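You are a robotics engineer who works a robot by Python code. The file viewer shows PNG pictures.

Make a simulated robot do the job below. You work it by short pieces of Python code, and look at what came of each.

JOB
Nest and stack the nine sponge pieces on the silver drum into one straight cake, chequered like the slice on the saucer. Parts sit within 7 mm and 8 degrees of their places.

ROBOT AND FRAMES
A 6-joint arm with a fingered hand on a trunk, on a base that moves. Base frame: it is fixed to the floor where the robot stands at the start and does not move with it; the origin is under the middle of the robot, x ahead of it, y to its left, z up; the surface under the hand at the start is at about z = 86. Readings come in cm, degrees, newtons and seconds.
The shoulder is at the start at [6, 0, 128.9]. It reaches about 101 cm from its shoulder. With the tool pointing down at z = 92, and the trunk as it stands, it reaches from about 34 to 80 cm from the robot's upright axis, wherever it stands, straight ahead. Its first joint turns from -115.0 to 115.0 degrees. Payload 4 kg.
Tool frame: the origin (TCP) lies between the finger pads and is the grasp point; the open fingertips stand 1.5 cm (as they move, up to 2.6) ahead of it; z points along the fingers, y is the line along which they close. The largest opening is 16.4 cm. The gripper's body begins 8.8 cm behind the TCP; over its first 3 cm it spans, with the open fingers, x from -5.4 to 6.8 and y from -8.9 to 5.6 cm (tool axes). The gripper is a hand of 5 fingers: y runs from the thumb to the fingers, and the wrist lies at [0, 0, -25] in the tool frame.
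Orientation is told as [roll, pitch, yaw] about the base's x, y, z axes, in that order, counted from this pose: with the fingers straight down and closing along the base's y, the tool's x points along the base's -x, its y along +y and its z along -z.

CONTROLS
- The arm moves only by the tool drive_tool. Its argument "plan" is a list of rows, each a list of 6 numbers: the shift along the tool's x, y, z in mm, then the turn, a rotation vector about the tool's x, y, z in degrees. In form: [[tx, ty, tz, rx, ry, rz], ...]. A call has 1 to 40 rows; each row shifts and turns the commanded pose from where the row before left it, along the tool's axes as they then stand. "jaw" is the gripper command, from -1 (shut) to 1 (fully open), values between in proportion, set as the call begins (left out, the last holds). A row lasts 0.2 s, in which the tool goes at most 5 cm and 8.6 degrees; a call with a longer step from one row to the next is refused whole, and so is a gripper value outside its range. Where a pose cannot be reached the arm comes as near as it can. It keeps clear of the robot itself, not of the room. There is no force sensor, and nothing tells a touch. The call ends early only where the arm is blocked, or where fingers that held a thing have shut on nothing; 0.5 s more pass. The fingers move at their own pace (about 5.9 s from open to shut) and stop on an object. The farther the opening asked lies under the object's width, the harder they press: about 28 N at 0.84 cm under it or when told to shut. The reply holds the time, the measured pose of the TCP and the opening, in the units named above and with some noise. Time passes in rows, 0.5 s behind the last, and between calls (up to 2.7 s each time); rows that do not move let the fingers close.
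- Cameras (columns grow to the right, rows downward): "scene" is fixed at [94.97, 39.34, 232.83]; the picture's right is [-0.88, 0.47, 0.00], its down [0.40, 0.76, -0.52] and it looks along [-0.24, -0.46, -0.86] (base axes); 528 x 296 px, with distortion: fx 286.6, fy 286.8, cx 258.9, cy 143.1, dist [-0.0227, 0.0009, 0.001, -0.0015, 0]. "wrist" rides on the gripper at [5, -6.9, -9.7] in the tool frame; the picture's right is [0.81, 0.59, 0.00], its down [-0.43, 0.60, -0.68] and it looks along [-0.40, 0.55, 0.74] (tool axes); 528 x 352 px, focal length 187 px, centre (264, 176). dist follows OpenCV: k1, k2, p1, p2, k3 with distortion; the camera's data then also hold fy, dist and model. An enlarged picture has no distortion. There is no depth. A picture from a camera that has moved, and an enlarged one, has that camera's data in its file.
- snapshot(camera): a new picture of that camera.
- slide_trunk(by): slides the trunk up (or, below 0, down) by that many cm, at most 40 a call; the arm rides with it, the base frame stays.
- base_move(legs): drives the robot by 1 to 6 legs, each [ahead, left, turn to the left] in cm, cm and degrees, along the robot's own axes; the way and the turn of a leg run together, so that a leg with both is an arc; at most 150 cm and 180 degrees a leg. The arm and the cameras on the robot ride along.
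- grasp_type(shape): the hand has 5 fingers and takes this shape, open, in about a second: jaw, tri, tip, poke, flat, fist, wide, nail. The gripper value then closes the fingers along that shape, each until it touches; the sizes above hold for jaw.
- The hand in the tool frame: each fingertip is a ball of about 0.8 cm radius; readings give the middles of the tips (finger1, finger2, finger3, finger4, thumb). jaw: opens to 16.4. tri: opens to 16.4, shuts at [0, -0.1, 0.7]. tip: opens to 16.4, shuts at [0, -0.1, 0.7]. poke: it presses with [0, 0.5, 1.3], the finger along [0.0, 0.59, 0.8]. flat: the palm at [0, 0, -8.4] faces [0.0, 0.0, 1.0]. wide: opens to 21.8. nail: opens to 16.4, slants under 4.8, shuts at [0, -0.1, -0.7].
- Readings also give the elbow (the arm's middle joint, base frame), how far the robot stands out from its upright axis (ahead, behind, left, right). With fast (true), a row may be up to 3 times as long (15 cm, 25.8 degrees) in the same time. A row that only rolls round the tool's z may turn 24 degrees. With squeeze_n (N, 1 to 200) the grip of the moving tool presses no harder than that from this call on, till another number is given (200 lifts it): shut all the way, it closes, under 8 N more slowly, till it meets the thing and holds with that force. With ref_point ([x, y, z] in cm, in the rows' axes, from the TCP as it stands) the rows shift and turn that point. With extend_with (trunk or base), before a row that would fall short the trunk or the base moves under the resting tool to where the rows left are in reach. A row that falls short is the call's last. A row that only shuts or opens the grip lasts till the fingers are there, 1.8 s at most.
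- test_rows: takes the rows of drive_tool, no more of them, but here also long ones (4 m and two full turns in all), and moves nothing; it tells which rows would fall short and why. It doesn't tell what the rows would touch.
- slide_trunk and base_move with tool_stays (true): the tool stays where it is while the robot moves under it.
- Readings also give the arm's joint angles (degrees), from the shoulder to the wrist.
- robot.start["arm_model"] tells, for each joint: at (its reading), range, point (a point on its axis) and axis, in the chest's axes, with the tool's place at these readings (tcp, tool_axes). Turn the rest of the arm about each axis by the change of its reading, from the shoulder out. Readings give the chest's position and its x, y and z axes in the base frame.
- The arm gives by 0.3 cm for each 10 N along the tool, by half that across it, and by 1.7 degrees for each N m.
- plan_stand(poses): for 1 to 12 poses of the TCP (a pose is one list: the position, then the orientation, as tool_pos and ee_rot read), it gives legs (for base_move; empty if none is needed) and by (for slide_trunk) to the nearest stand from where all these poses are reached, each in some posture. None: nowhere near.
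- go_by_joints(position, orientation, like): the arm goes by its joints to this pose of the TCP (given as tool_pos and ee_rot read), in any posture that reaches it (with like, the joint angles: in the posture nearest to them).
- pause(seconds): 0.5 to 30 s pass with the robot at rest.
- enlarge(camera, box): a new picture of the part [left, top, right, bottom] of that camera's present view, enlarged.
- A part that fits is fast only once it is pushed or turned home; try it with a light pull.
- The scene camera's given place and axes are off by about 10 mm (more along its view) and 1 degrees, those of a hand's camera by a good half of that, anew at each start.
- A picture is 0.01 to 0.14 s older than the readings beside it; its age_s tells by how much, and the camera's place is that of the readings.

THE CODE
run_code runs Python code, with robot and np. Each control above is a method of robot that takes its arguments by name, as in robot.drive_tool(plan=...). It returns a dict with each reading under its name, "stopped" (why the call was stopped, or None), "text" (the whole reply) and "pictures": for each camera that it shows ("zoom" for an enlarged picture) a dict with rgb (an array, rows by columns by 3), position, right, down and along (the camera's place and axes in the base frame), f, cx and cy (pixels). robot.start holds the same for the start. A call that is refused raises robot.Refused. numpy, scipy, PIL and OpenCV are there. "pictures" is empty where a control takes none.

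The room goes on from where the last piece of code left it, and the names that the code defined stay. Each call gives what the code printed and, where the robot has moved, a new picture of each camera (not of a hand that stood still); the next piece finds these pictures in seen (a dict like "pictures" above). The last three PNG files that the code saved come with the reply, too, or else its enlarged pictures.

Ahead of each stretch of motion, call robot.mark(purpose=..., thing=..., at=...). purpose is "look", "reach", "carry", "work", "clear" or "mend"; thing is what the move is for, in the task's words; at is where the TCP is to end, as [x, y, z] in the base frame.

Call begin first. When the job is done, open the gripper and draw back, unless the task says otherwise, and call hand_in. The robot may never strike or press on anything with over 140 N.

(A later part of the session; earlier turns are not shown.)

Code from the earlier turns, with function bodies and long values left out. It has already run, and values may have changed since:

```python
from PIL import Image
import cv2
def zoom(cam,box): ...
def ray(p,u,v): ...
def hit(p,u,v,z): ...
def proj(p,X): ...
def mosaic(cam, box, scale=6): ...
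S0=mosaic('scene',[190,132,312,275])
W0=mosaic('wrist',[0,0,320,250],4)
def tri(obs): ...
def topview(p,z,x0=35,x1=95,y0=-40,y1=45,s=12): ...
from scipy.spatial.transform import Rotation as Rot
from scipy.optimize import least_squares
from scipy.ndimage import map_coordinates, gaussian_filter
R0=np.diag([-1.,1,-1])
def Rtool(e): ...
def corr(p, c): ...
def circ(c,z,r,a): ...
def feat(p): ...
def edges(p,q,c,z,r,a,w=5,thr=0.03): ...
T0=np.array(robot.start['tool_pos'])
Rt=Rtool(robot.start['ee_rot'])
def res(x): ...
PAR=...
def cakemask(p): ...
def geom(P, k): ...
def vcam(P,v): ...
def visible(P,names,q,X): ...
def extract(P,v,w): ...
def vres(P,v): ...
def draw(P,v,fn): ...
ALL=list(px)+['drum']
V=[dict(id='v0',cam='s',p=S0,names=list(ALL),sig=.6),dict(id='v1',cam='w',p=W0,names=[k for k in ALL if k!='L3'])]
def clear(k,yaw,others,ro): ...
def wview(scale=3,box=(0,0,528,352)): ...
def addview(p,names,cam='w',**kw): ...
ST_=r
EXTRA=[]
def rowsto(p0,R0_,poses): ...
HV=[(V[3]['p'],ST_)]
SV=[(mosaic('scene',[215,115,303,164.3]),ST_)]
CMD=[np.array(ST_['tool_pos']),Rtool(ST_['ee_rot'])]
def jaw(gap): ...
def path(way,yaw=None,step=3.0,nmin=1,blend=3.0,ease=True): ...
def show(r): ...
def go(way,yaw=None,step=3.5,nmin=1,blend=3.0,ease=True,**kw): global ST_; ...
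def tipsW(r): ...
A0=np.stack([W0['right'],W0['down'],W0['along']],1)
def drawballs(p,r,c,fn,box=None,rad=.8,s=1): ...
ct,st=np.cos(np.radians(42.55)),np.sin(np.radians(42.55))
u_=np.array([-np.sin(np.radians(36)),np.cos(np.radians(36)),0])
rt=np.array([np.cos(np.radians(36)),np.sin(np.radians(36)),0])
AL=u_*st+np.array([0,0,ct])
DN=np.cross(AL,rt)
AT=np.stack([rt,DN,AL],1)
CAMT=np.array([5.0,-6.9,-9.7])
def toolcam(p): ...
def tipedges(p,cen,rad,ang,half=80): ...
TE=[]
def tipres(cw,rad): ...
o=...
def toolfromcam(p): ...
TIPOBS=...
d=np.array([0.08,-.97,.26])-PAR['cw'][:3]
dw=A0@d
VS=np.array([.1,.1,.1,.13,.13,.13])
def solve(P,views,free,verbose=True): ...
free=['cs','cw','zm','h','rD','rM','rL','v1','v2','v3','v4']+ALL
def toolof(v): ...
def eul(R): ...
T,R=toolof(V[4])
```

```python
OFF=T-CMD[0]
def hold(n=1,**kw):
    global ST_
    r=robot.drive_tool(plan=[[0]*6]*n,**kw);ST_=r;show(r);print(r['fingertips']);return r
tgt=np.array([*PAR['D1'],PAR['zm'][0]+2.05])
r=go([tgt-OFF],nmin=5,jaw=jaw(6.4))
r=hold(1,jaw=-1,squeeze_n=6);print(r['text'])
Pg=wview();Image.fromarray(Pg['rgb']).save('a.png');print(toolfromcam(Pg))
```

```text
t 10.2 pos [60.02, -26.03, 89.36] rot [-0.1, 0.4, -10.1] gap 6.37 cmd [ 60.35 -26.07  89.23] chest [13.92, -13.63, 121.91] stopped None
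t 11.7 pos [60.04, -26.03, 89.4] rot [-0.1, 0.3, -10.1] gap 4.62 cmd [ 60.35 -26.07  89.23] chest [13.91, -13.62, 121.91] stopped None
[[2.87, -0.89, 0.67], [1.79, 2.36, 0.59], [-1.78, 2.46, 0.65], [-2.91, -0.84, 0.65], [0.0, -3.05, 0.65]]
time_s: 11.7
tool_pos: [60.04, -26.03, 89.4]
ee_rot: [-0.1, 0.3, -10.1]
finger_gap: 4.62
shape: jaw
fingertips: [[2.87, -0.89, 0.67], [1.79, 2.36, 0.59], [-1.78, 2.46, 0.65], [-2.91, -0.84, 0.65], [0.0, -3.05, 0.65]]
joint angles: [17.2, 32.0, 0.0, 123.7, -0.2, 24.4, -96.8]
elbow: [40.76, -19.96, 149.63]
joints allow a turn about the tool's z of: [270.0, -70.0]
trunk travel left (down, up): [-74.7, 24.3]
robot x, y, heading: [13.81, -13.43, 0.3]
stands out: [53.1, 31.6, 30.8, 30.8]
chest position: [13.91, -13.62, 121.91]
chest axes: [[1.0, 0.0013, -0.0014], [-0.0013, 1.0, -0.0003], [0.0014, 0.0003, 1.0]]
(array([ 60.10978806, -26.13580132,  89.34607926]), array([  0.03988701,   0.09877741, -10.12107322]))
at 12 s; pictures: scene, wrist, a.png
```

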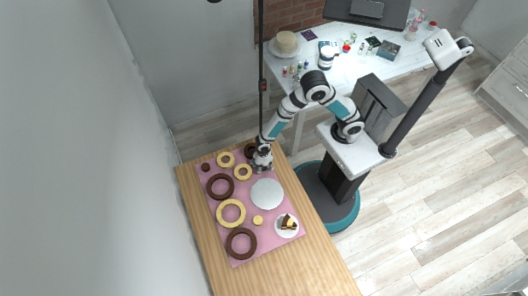

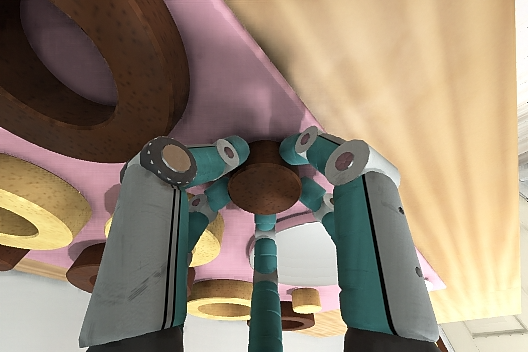

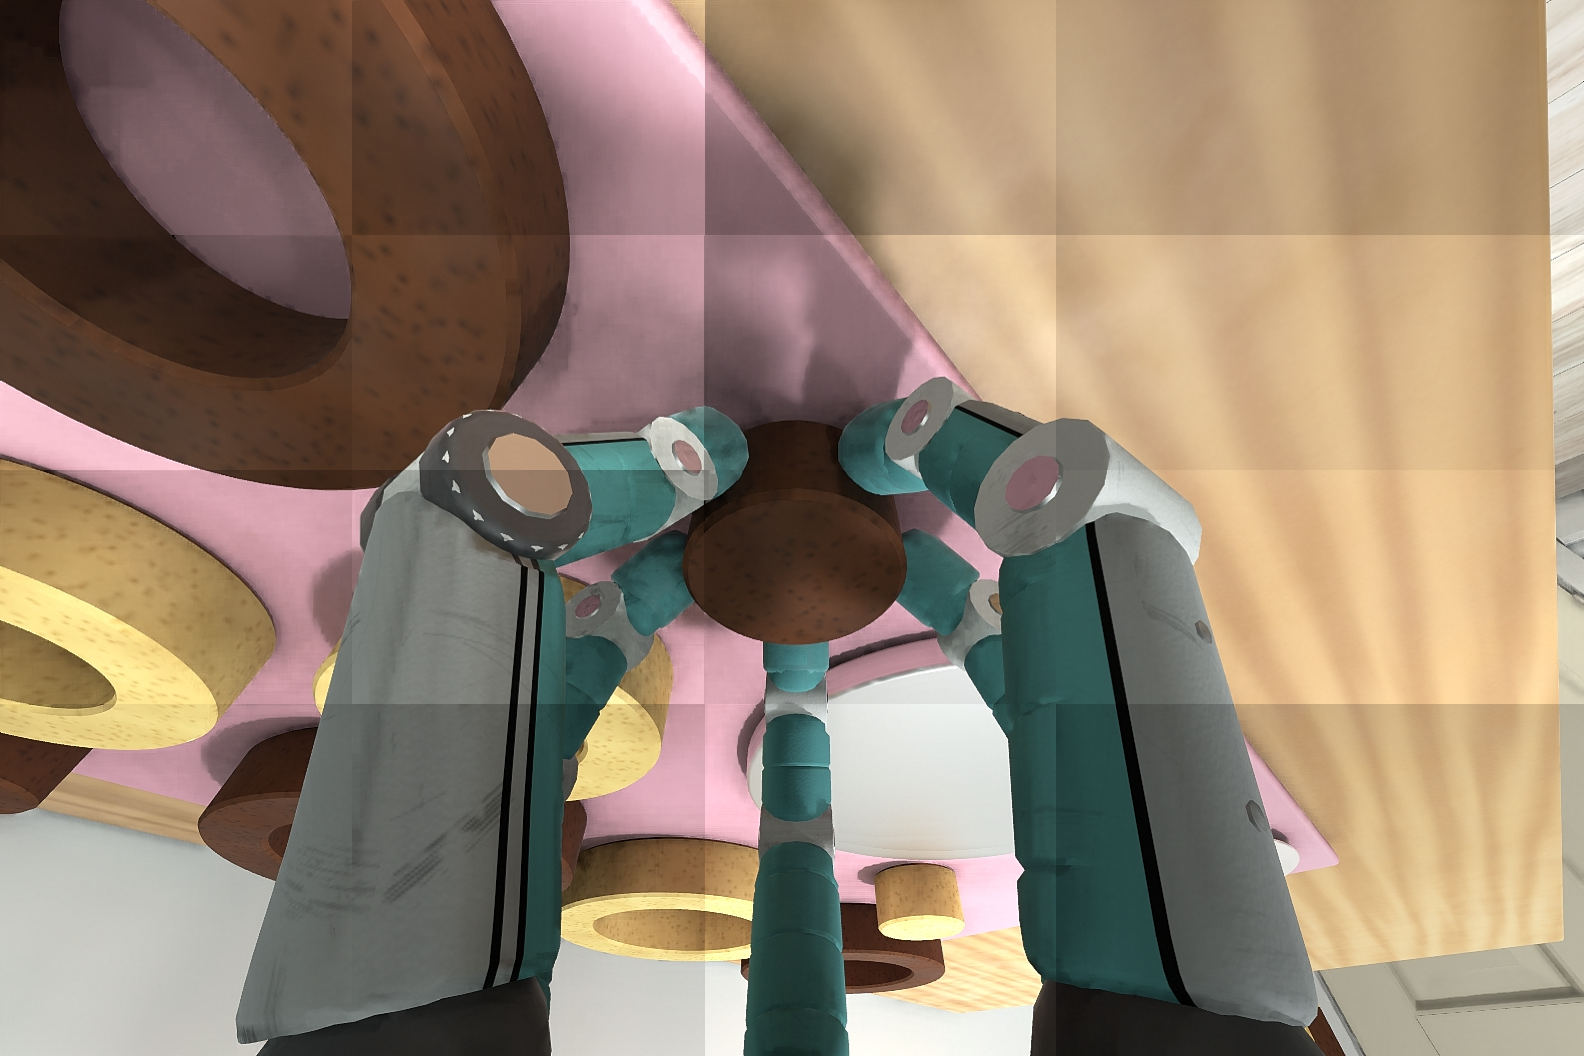

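```python
def fitview(v,free=(),ws=(10,6,3,3),verbose=True):
    for i,ww in enumerate(ws):
        extract(PAR,v,ww);solve(PAR,[v],([v['id']] if v['cam']=='w' else [])+list(free),verbose and i==len(ws)-1)
    if v['cam']=='w':
        T,R=toolof(v);v['cmd']=CMD[0].copy()
        print('tool',T.round(2),eul(R),'off',(T-CMD[0]).round(2));return T,R
REST=[k for k in ALL if k!='D1']
PAR['D1g']=PAR['D1'].copy()
v=addview(Pg,REST+['D1g']);T,R=fitview(v,['D1g'])
HO=np.r_[PAR['D1g'],PAR['zm']]-T;print('held offset',HO);OFF=T-CMD[0]
tgt=PAR['drum'][:3]-HO-OFF
robot.mark(purpose='carry',thing='dark sponge disc, to the middle of the silver drum',at=[float(a) for a in (tgt+OFF).round(1)])
go([CMD[0]+[0,0,4],tgt+[0,0,3.2],tgt+[0,0,.8]],blend=3)
PAR['D1h']=CMD[0]+OFF+HO
v=addview(wview(),REST+['D1h']);T,R=fitview(v,['D1h']);print(PAR['D1h']-T,PAR['drum']);draw(PAR,v,'a.png')
```

```text
cost 71.0 729
v5 [ 0.13  0.04 -0.13  0.03 -0.01 -0.03] +- [0.01 0.01 0.01 0.02 0.02 0.02]
D1g [ 60.03 -26.02] +- [0.01 0.01]
tool [ 59.97 -26.09  89.46] [ -0.    0.1 -10.1] off [-0.38 -0.02  0.24]
held offset [ 0.05904988  0.0689286  -2.07243324]
t 13.8 pos [65.63, -11.2, 91.41] rot [-0.1, 0.2, -10.1] gap 4.61 cmd [ 65.9  -11.19  91.06] chest [13.93, -13.55, 121.82] stopped None
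cost 53.3 583
v6 [ 0.14 -0.02 -0.19 -0.01 -0.12  0.03] +- [0.02 0.01 0.01 0.03 0.04 0.03]
D1h [ 65.65 -11.14  88.52] +- [0.04 0.04 0.04]
tool [ 65.47 -11.26  91.48] [-1.10e-01  1.00e-02 -1.02e+01] off [-0.44 -0.07  0.42]
[ 0.18350958  0.11776324 -2.95839624] [ 65.58612041 -11.14720453  88.41864432   8.83819703]
at 14 s; pictures: scene, wrist, a.png
```

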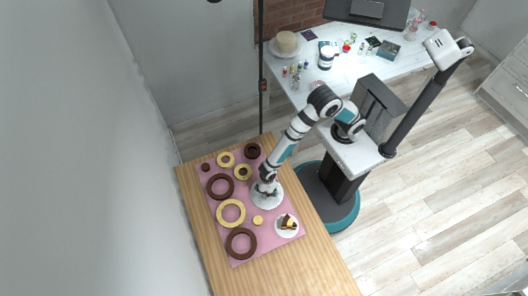

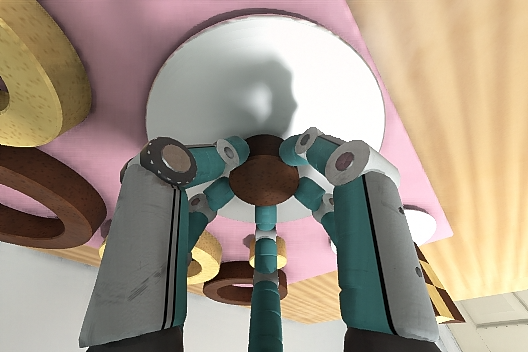

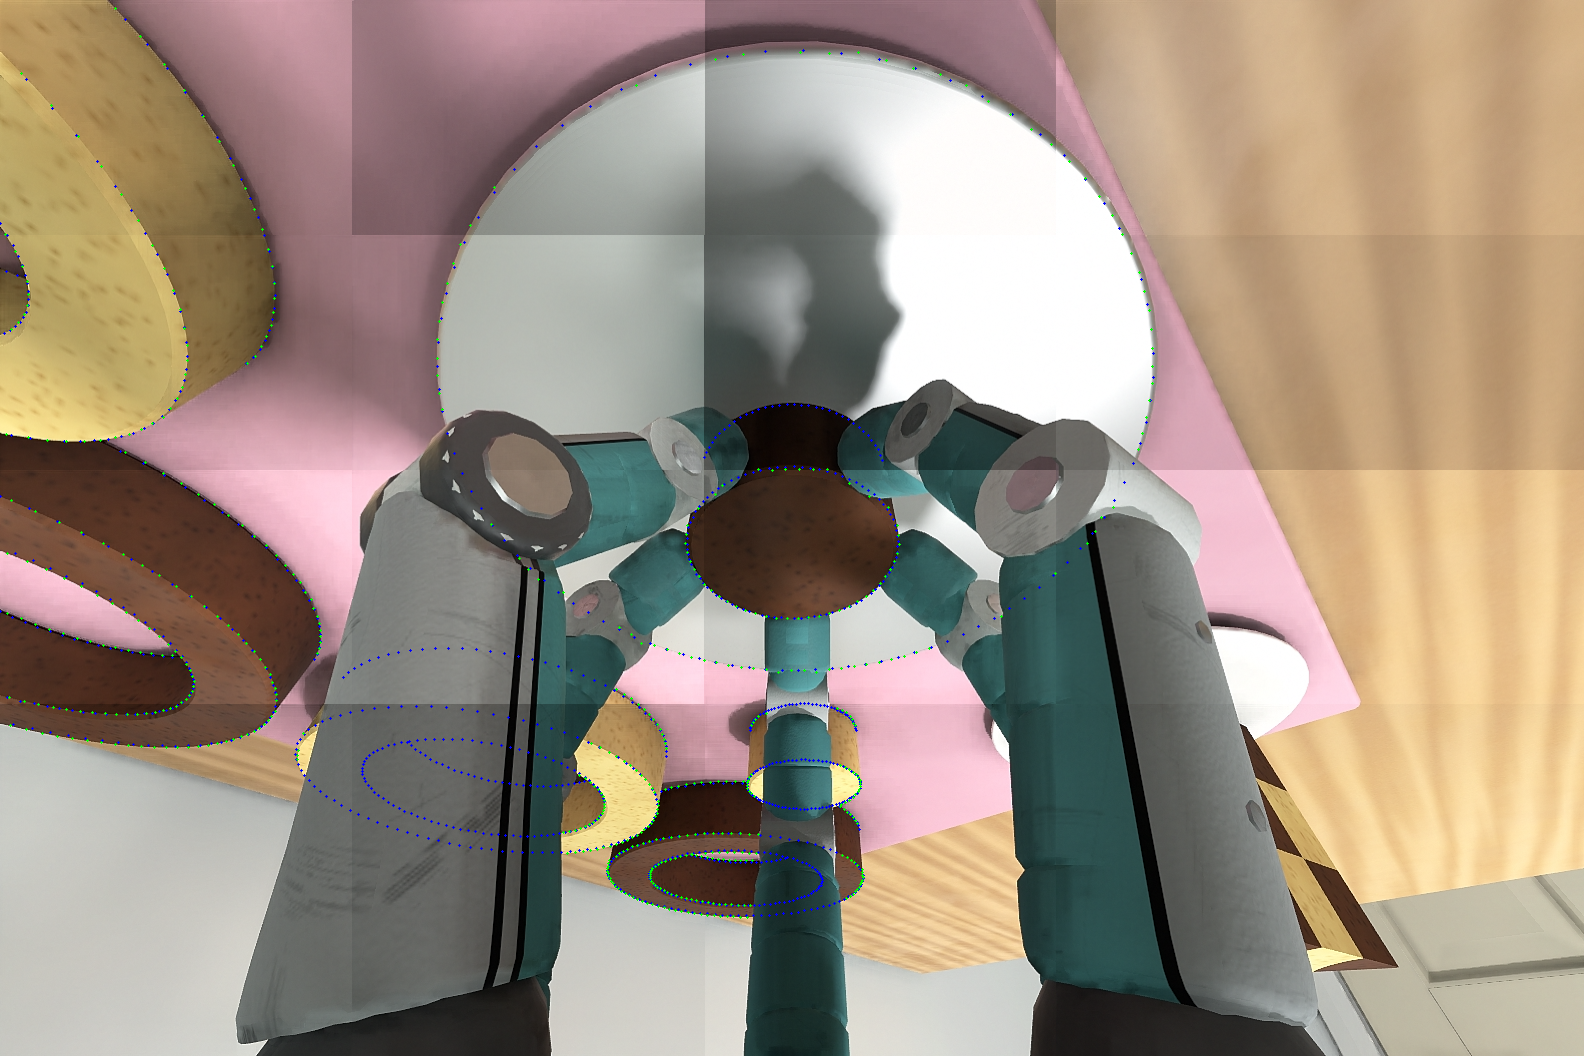

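```python
print(ST_['text'])
Pn=zoom('wrist',[198,120,330,208])
v=addview(Pn,['D1h']);PAR[v['id']]=PAR['v6'].copy();Q=dict(PAR)
for w_ in(8,4): extract(Q,v,w_);solve(Q,[v],['D1h'],w_==4)
V.pop()
Image.fromarray(Pn['rgb']).resize((1056,704)).save('a.png')
Image.fromarray(Pg['rgb'][360:624,594:990]).resize((1056,704)).save('b.png')
Image.fromarray(zoom('scene',[225,160,313,209.3])['rgb']).resize((1056,592)).save('c.png')
print(toolfromcam(Pn),toolfromcam(V[6]['p']))
```

```text
time_s: 13.8
tool_pos: [65.63, -11.2, 91.41]
ee_rot: [-0.1, 0.2, -10.1]
finger_gap: 4.61
shape: jaw
fingertips: [[2.85, -0.92, 0.58], [1.63, 2.38, 0.72], [-1.77, 2.46, 0.62], [-2.86, -0.99, 0.68], [-0.05, -2.98, 0.64]]
joint angles: [-3.0, 32.6, 0.0, 117.3, -0.1, 30.1, -76.7]
elbow: [42.19, -12.55, 149.56]
joints allow a turn about the tool's z of: [250.0, -90.0]
trunk travel left (down, up): [-74.7, 24.3]
robot x, y, heading: [13.81, -13.43, 0.3]
stands out: [58.7, 31.6, 30.8, 30.8]
chest position: [13.93, -13.55, 121.82]
chest axes: [[1.0, 0.0013, -0.0012], [-0.0013, 1.0, -0.0009], [0.0012, 0.0009, 1.0]]
cost 7.5 65
D1h [ 65.57 -11.21  88.6 ] +- [0.02 0.02 0.02]
(array([ 65.64725965, -11.24561694,  91.3447541 ]), array([ -0.08335658,   0.07261766, -10.10199257])) (array([ 65.64725965, -11.24561694,  91.3447541 ]), array([ -0.08335658,   0.07261766, -10.10199257]))
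at 14 s; pictures: a.png, b.png, c.png
```

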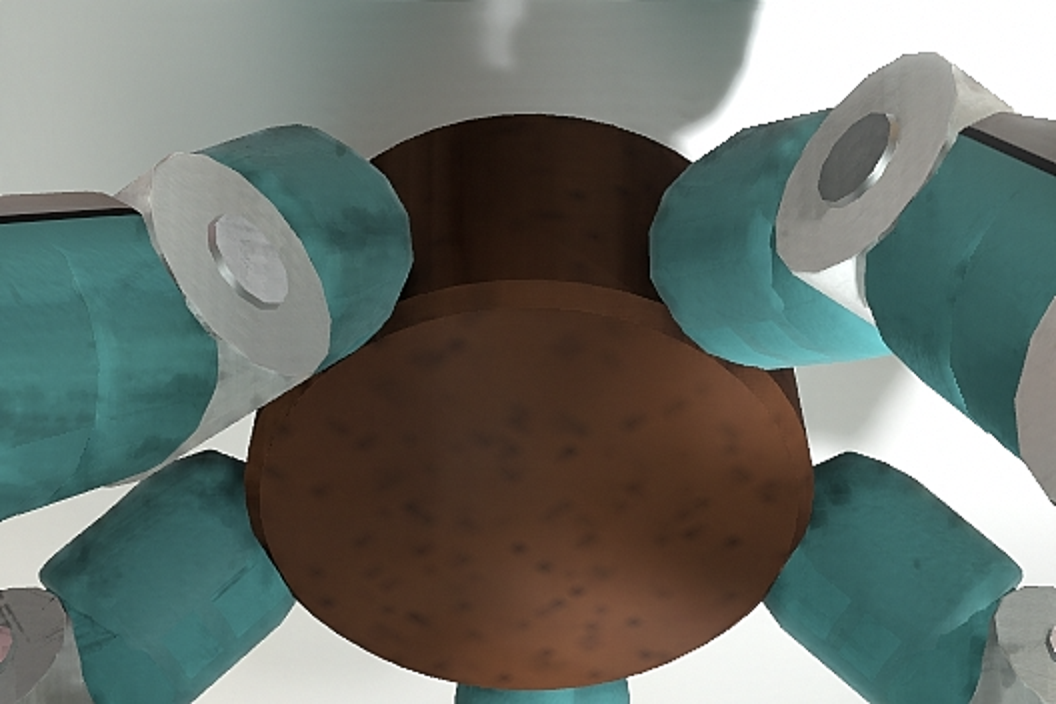

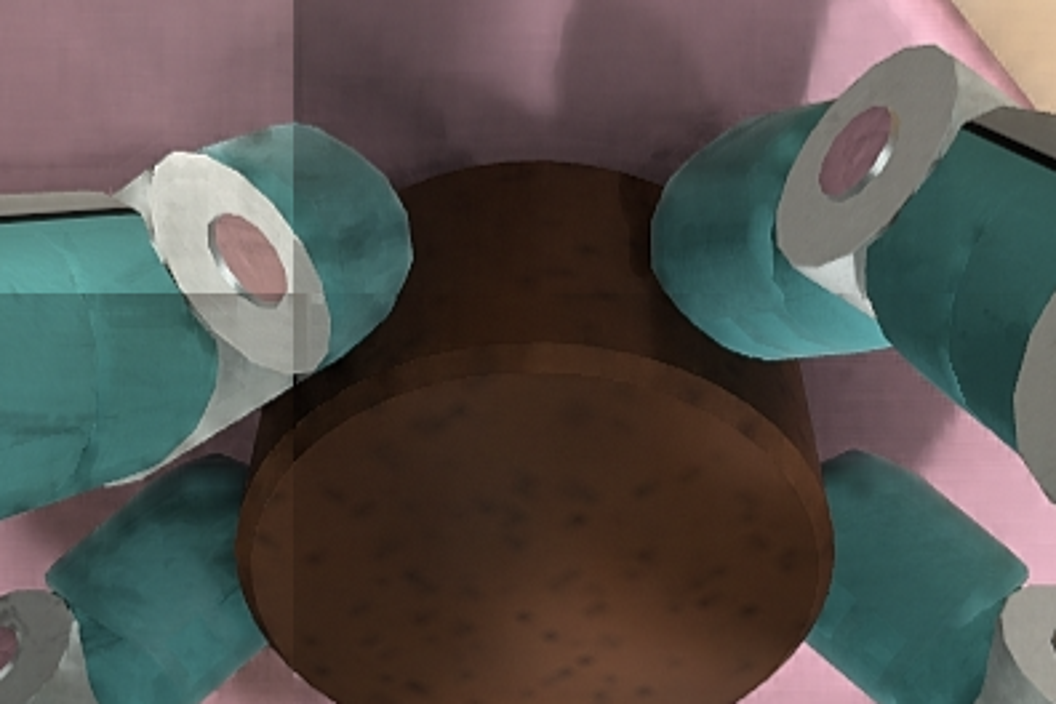

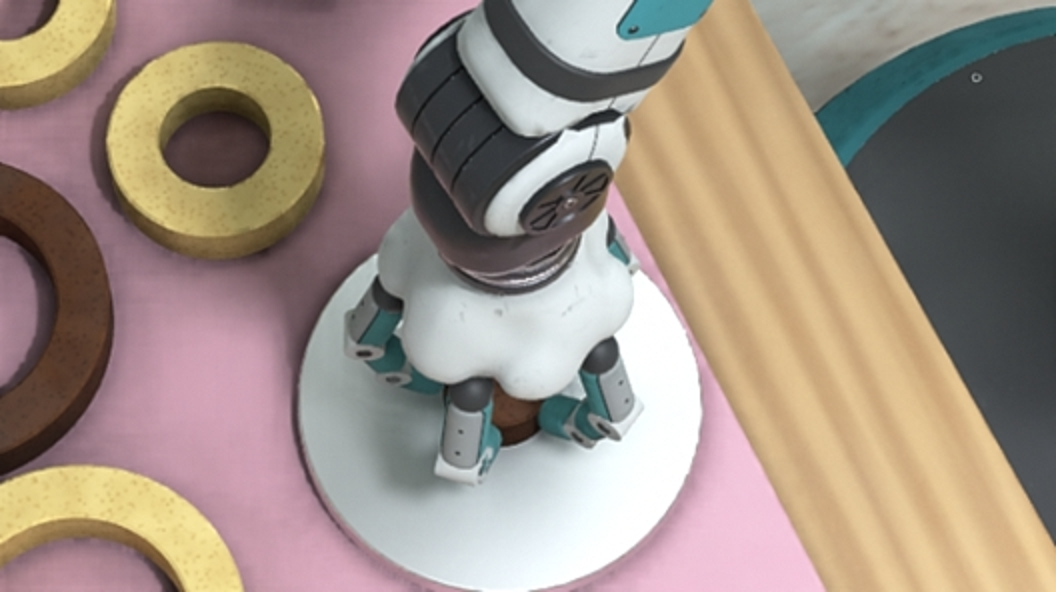

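```python
go([CMD[0]+[0,0,-.35]],nmin=1)
Pn2=zoom('wrist',[198,120,330,208]);Image.fromarray(Pn2['rgb']).resize((1056,704)).save('b.png')
robot.mark(purpose='clear',thing='dark sponge disc',at=[65.6,-11.2,95])
hold(1,jaw=jaw(6.0))
OFF=np.array([-.36,-.03,.25])
robot.mark(purpose='reach',thing='yellow middle sponge ring for the bottom layer',at=[71.4,-27.8,89.2])
tgt=np.r_[PAR['M1'],93.5]-OFF
go([CMD[0]+[0,0,5.5],tgt+[0,0,3],tgt],nmin=11,jaw=jaw(11.4))
PAR['D1p']=np.r_[PAR['D1h'][:2],PAR['drum'][2]]
v=addview(wview(),REST+['D1p']);T,R=fitview(v,['D1p','M1']);draw(PAR,v,'a.png');print(ST_['fingertips'])
```

```text
t 14.3 pos [65.68, -11.12, 91.41] rot [0.0, 0.1, -10.1] gap 4.65 cmd [ 65.9  -11.19  90.71] chest [13.7, -13.62, 121.91] stopped None
t 15.5 pos [65.75, -11.23, 90.7] rot [0.0, 0.1, -10.1] gap 6.07 cmd [ 65.9  -11.19  90.71] chest [13.98, -13.58, 121.87] stopped None
[[3.6, -1.18, 0.56], [2.17, 3.2, 0.66], [-2.14, 3.1, 0.66], [-3.61, -1.25, 0.75], [0.07, -3.85, 0.6]]
t 18.1 pos [71.55, -27.65, 93.4] rot [0.0, 0.0, -10.1] gap 11.31 cmd [ 71.75 -27.73  93.25] chest [13.93, -13.57, 121.99] stopped None
cost 53.5 963
v7 [ 0.01 -0.07 -0.05 -0.06  0.04  0.02] +- [0.01 0.01 0.01 0.02 0.02 0.02]
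D1p [ 65.65 -11.14  88.42] +- [5. 5. 5.]
M1 [ 71.39 -27.78] +- [0.01 0.01]
tool [ 71.41 -27.7   93.46] [-1.000e-02  4.000e-02 -1.003e+01] off [-0.34  0.03  0.21]
[[6.02, -2.07, 0.67], [3.77, 5.29, 0.7], [-3.78, 5.31, 0.73], [-6.15, -1.99, 0.77], [0.03, -6.33, 0.76]]
at 18 s; pictures: scene, wrist, b.png, a.png
```

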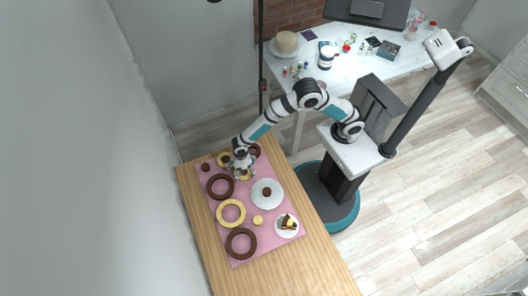

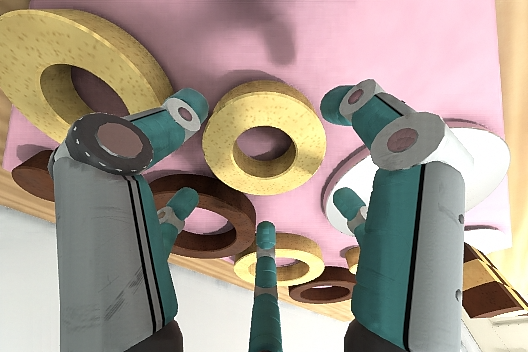

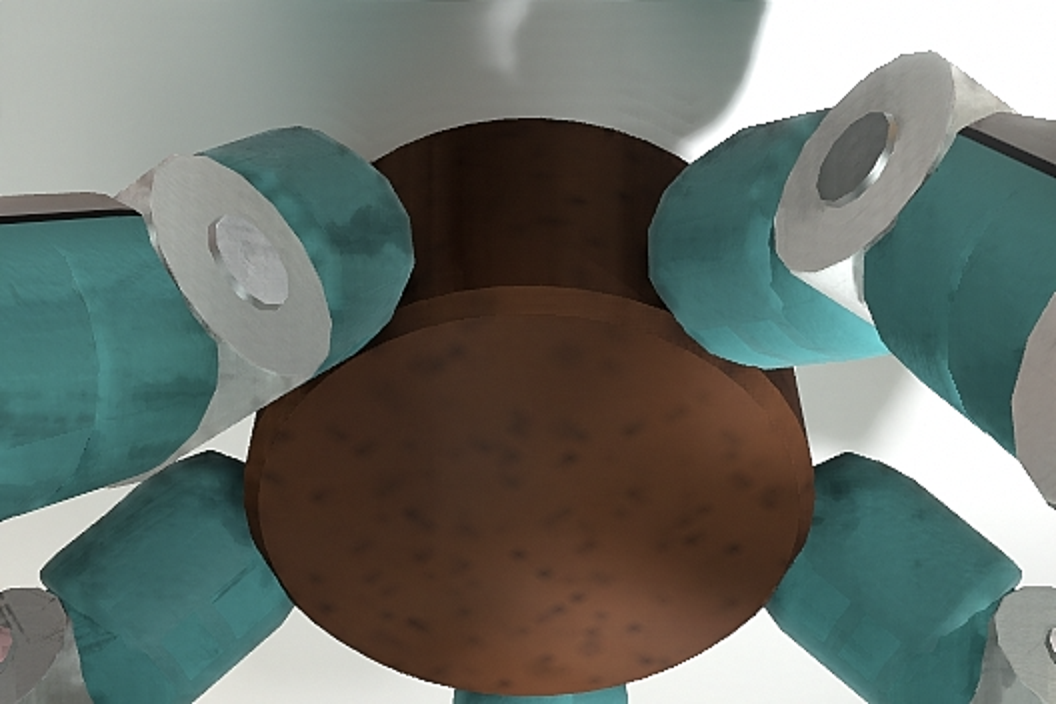

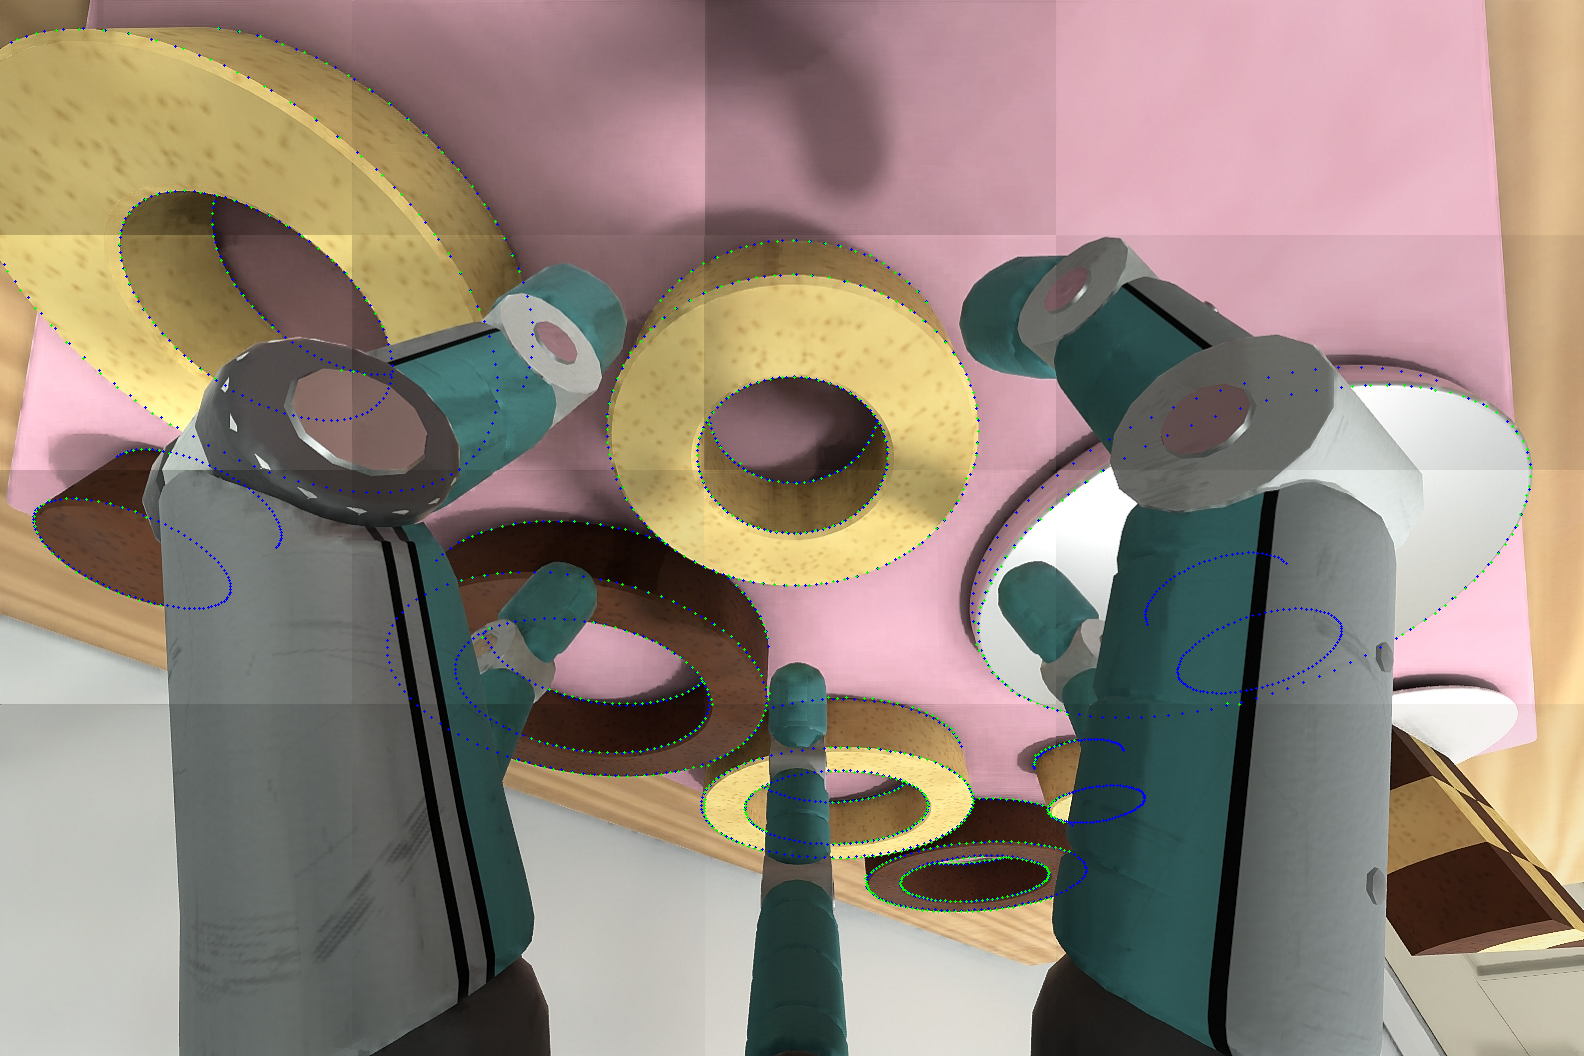

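```python
def sview(names,free,box=(225,158,313,215),ws=(5,3,3),fn=None):
    p=mosaic('scene',list(box));v=dict(id='tmp',cam='s',p=p,names=list(names),sig=.6);Q=dict(PAR)
    for w_ in ws:
        extract(Q,v,w_)
        def f(x):
            for i,k in enumerate(free): Q[k]=np.r_[x[2*i:2*i+2],PAR[k][2:]]
            return vres(Q,v)
        o=least_squares(f,np.concatenate([Q[k][:2] for k in free]),loss='cauchy');f(o.x)
    print('scene:',{k:Q[k].round(2).tolist() for k in free})
    if fn: Image.fromarray(p['rgb']).resize((p['rgb'].shape[1]*2,p['rgb'].shape[0]*2),Image.BICUBIC).save(fn)
    return Q
Q=sview(['D1p','drum'],['D1p','drum'])
OFF=T-CMD[0]
go([np.r_[PAR['M1'],PAR['zm'][0]+1.85]-OFF],nmin=4,jaw=jaw(11.0))
hold(1,jaw=-1,squeeze_n=10);hold(1)
REST.remove('M1');PAR['M1h']=np.r_[PAR['M1'],PAR['zm']]
v=addview(wview(),REST+['M1h']);T,R=fitview(v,['M1h']);HO=PAR['M1h']-T;print('held',HO);draw(PAR,v,'a.png')
robot.mark(purpose='carry',thing='yellow middle sponge ring, round the dark disc on the drum',at=[65.6,-11.15,90.3])
go([CMD[0]+[0,0,3]],nmin=4);print(ST_['fingertips'])
PAR['M1h']=CMD[0]+OFF+HO
v=addview(wview(),REST+['M1h']);T,R=fitview(v,['M1h'],ws=(16,10,6,3,3));print('held',PAR['M1h']-T);draw(PAR,v,'b.png')
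```

```text
scene: {'D1p': [65.52, -11.34, 88.42], 'drum': [65.58, -11.17, 88.42, 8.84]}
t 19.3 pos [71.67, -27.88, 89.05] rot [0.0, 0.0, -10.0] gap 11.05 cmd [ 71.73 -27.82  89.03] chest [13.94, -13.58, 121.99] stopped None
t 20.7 pos [71.67, -27.87, 89.06] rot [0.0, 0.0, -10.0] gap 9.26 cmd [ 71.73 -27.82  89.03] chest [13.95, -13.58, 121.99] stopped None
[[5.22, -1.69, 0.65], [3.23, 4.42, 0.72], [-3.22, 4.4, 0.76], [-5.25, -1.78, 0.72], [0.01, -5.49, 0.7]]
t 21.0 pos [71.67, -27.87, 89.06] rot [0.0, 0.0, -10.0] gap 9.26 cmd [ 71.73 -27.82  89.03] chest [13.94, -13.58, 121.99] stopped None
[[5.22, -1.69, 0.65], [3.23, 4.42, 0.72], [-3.22, 4.4, 0.76], [-5.25, -1.78, 0.72], [0.01, -5.49, 0.7]]
cost 74.7 765
v8 [ 0.13  0.04 -0.15 -0.03 -0.1   0.01] +- [0.01 0.01 0.01 0.02 0.03 0.02]
M1h [ 71.44 -27.73  87.42] +- [0.01 0.01 0.01]
tool [ 71.42 -27.8   89.21] [ -0.07  -0.04 -10.08] off [-0.31  0.02  0.18]
held [ 0.02555174  0.06814566 -1.79829811]
t 22.1 pos [71.41, -27.71, 92.13] rot [0.0, 0.0, -10.1] gap 9.26 cmd [ 71.73 -27.82  92.03] chest [13.93, -13.57, 121.99] stopped None
[[5.22, -1.69, 0.65], [3.23, 4.42, 0.72], [-3.22, 4.4, 0.76], [-5.25, -1.78, 0.72], [0.01, -5.49, 0.7]]
cost 64.7 876
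v9 [ 0.09 -0.05 -0.2  -0.07  0.02 -0.04] +- [0.01 0.01 0.01 0.02 0.02 0.02]
M1h [ 71.33 -27.69  90.41] +- [0.01 0.01 0.01]
tool [ 71.3  -27.76  92.21] [-7.000e-02 -1.000e-02 -1.005e+01] off [-0.42  0.06  0.18]
held [ 0.02594773  0.06955779 -1.79887274]
at 22 s; pictures: scene, wrist, a.png, b.png
```

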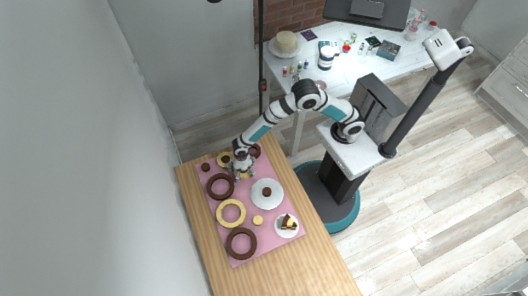

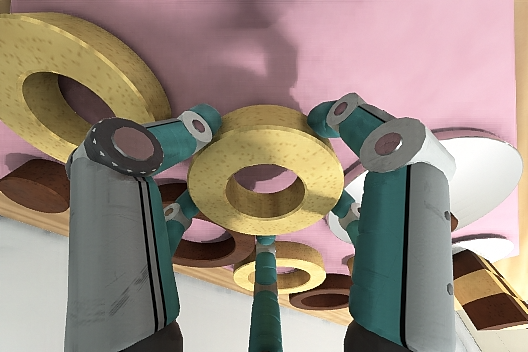

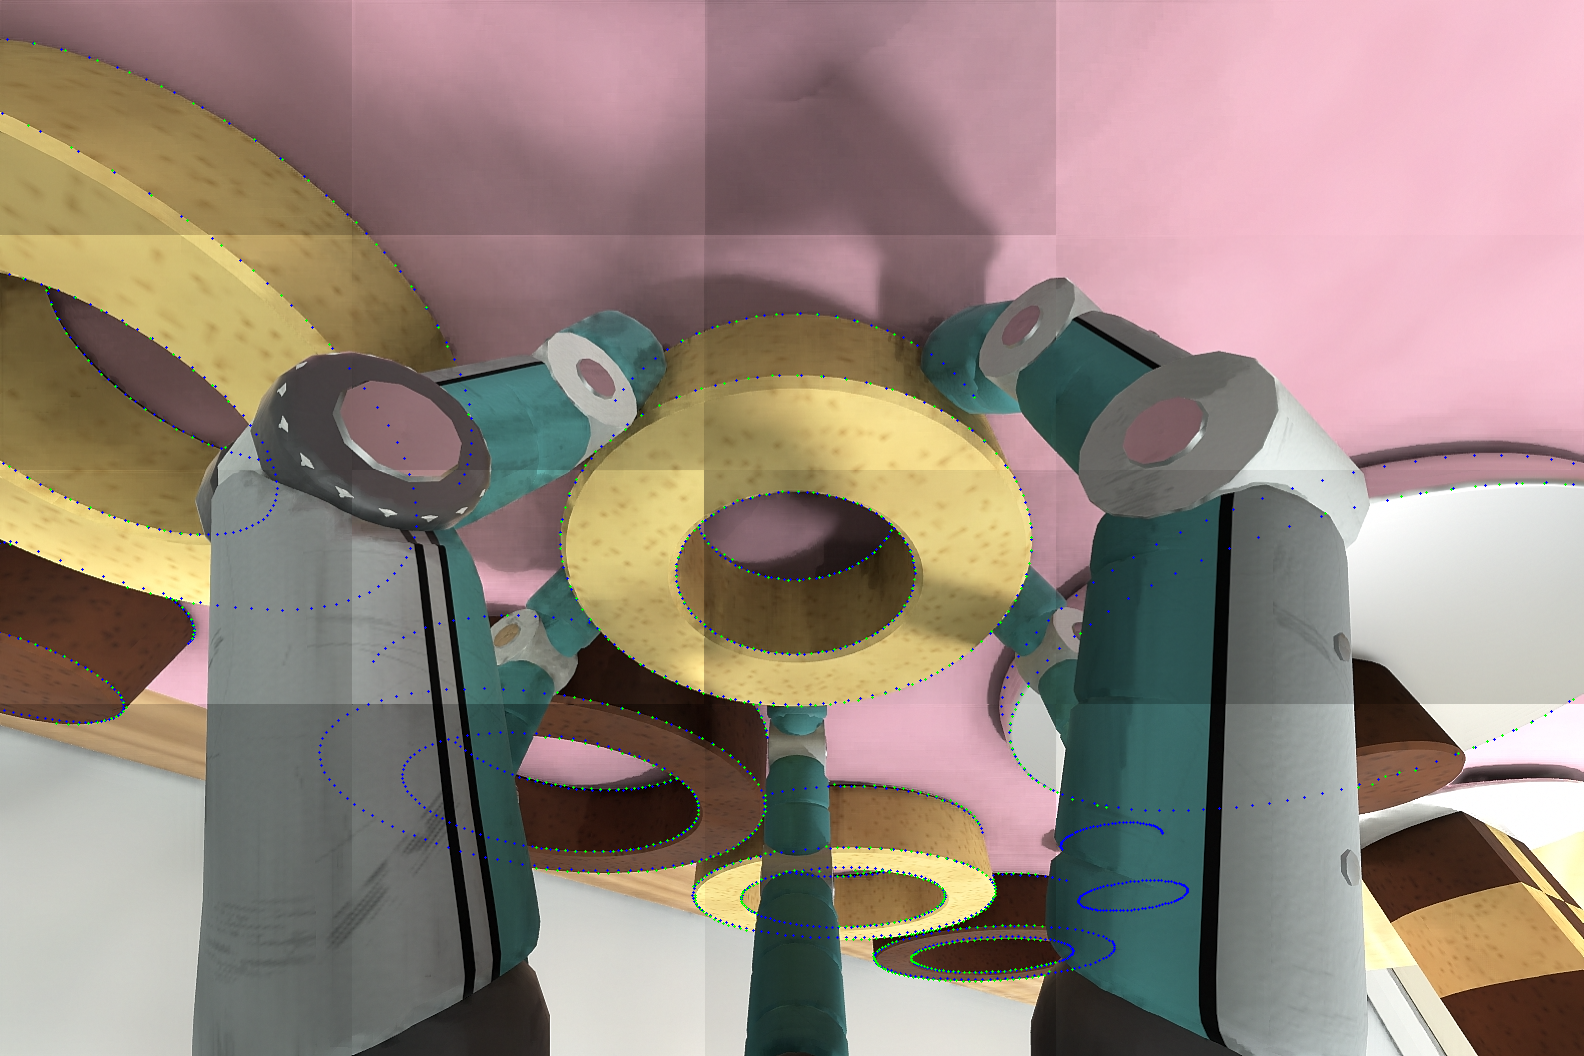

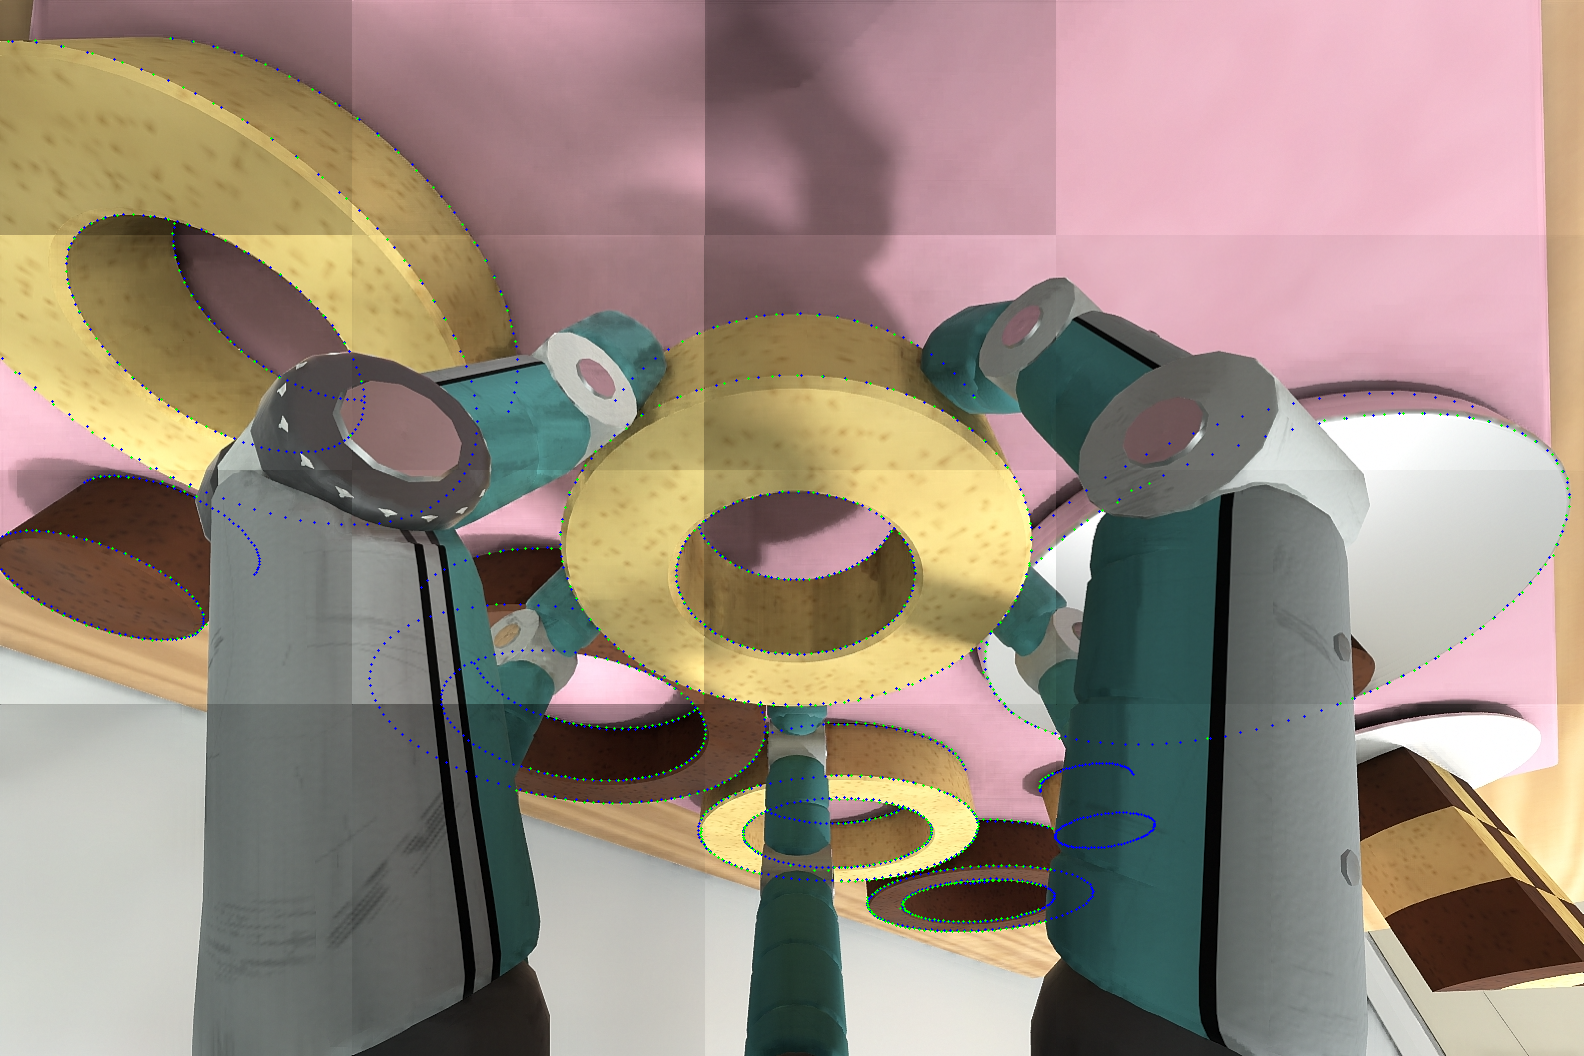

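```python
PAR['D1p']=Q['D1p'].copy()
V[8]['names'].append('D1p')
def fitxy(v,k,ws=(10,6,3),upd=True):
    Q=dict(PAR);u=dict(v)
    for w_ in ws:
        extract(Q,u,w_);u['obs']=[o for o in u['obs'] if o[0]==k]
        if not u['obs']: print(k,'not seen');return None
        def f(x): Q[k]=np.r_[x,PAR[k][2:]];return vres(Q,u)
        o=least_squares(f,Q[k][:2],loss='cauchy');f(o.x)
    print(k,Q[k].round(2),'n',len(o.fun),'med',np.median(abs(o.fun)).round(2),'sd',np.sqrt(np.diag(np.linalg.pinv(o.jac.T@o.jac))).round(3))
    if upd: PAR[k]=Q[k]
    return Q[k]
fitxy(V[8],'D1p',upd=False)
OFF=np.array([-.38,0,.2])
tgt=PAR['D1p']-HO-OFF
go([CMD[0]+[0,0,3],tgt+[0,0,5.2],tgt+[0,0,3.4]],blend=3,nmin=10)
PAR['M1h']=CMD[0]+OFF+HO
v=addview(wview(),REST+['M1h']);T,R=fitview(v,['M1h']);print('held',PAR['M1h']-T)
v['names'].append('D1p');fitxy(v,'D1p');extract(PAR,v,3);draw(PAR,v,'a.png')
```

```text
D1p [ 65.51 -10.77  88.42] n 22 med 0.25 sd [0.012 0.027]
t 24.5 pos [65.7, -11.32, 93.45] rot [-0.1, 0.0, -10.1] gap 9.29 cmd [ 65.87 -11.41  93.42] chest [13.89, -13.68, 121.76] stopped None
cost 41.6 620
v10 [-0.03  0.01 -0.04  0.03 -0.06  0.02] +- [0.02 0.02 0.01 0.04 0.05 0.03]
M1h [ 65.61 -11.28  91.72] +- [0.01 0.01 0.02]
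tool [ 65.59 -11.35  93.52] [ -0.15   0.02 -10.11] off [-0.29  0.06  0.1 ]
held [ 0.02700171  0.07054369 -1.79325791]
D1p [ 65.73 -11.1   88.42] n 22 med 0.15 sd [0.012 0.012]
at 25 s; pictures: scene, wrist, a.png
```

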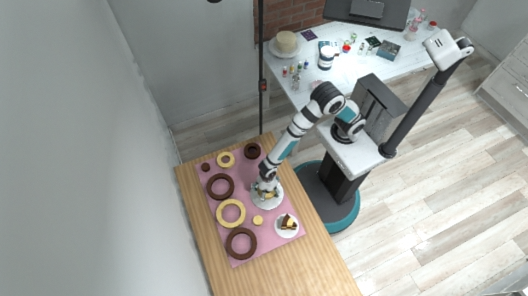

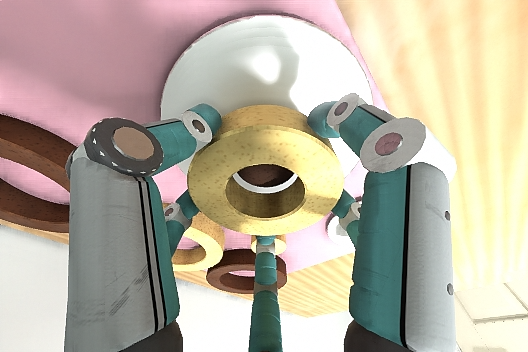

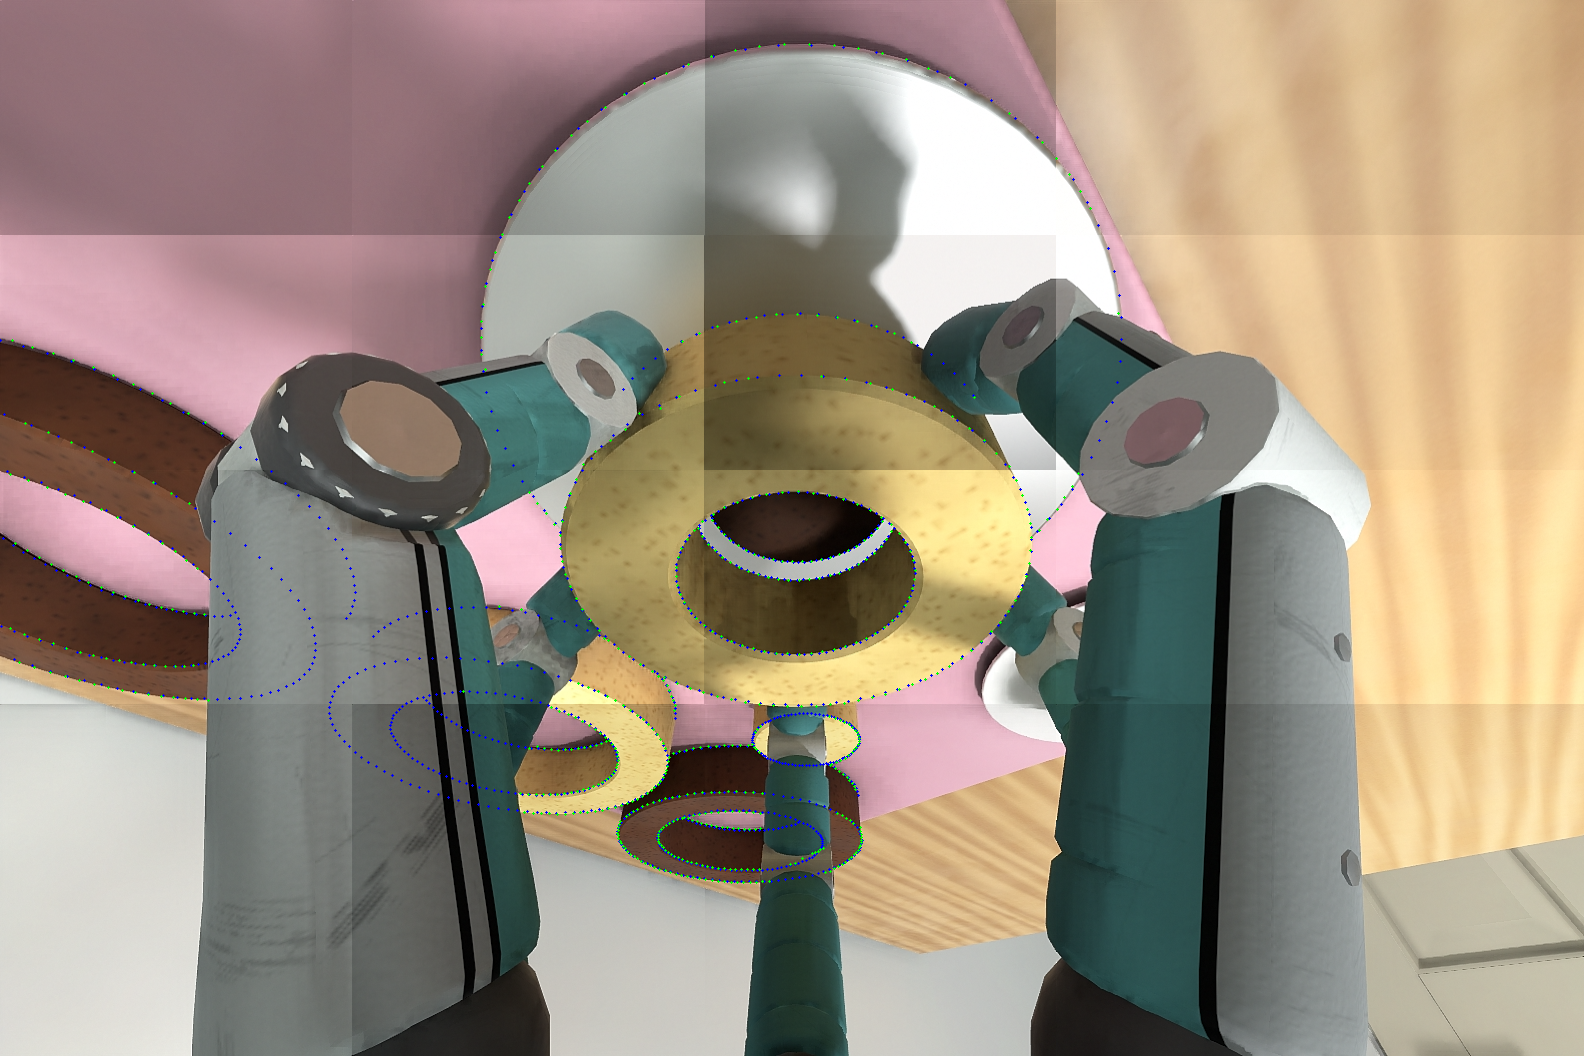

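```python
PAR['D1p']=np.array([65.6,-11.22,88.57])
for w_ in(5,3):
    for u in(V[8],V[9],V[10]):
        if 'D1p' not in u['names']: u['names'].append('D1p')
    us=[]
    for u in(V[8],V[10]):
        u=dict(u)
        if u['id']=='v8': u['names']=['D1p']
        extract(PAR,u,w_);u['obs']=[o for o in u['obs'] if o[0]=='D1p'];us.append(u)
    solve(PAR,us,['D1p'],w_==3)
d=PAR['D1p']-PAR['M1h'];print(d)
assert np.abs(d[:2]).max()<.12
go([CMD[0]+[d[0],d[1],-1.7]],nmin=5)
PAR['M1h']=PAR['M1h']+[d[0],d[1],-1.7]
v=addview(wview(),REST+['M1h']);T,R=fitview(v,['M1h']);print('held',PAR['M1h']-T)
v['names'].append('D1p');draw(PAR,v,'a.png')
```

```text
cost 9.4 68
D1p [ 65.54 -11.27  88.66] +- [0.02 0.03 0.02]
[-0.0756748   0.0101281  -3.06507131]
t 26.0 pos [65.7, -11.23, 91.89] rot [-0.1, 0.0, -10.1] gap 9.29 cmd [ 65.8  -11.4   91.72] chest [13.9, -13.67, 121.76] stopped None
cost 51.0 611
v11 [ 0.1  -0.08 -0.18 -0.02 -0.02  0.03] +- [0.02 0.02 0.01 0.03 0.04 0.03]
M1h [ 65.54 -11.3   90.06] +- [0.01 0.01 0.02]
tool [ 65.52 -11.37  91.86] [ -0.13   0.04 -10.11] off [-0.28  0.03  0.14]
held [ 0.0268555   0.07141444 -1.79606046]
at 26 s; pictures: scene, wrist, a.png
```

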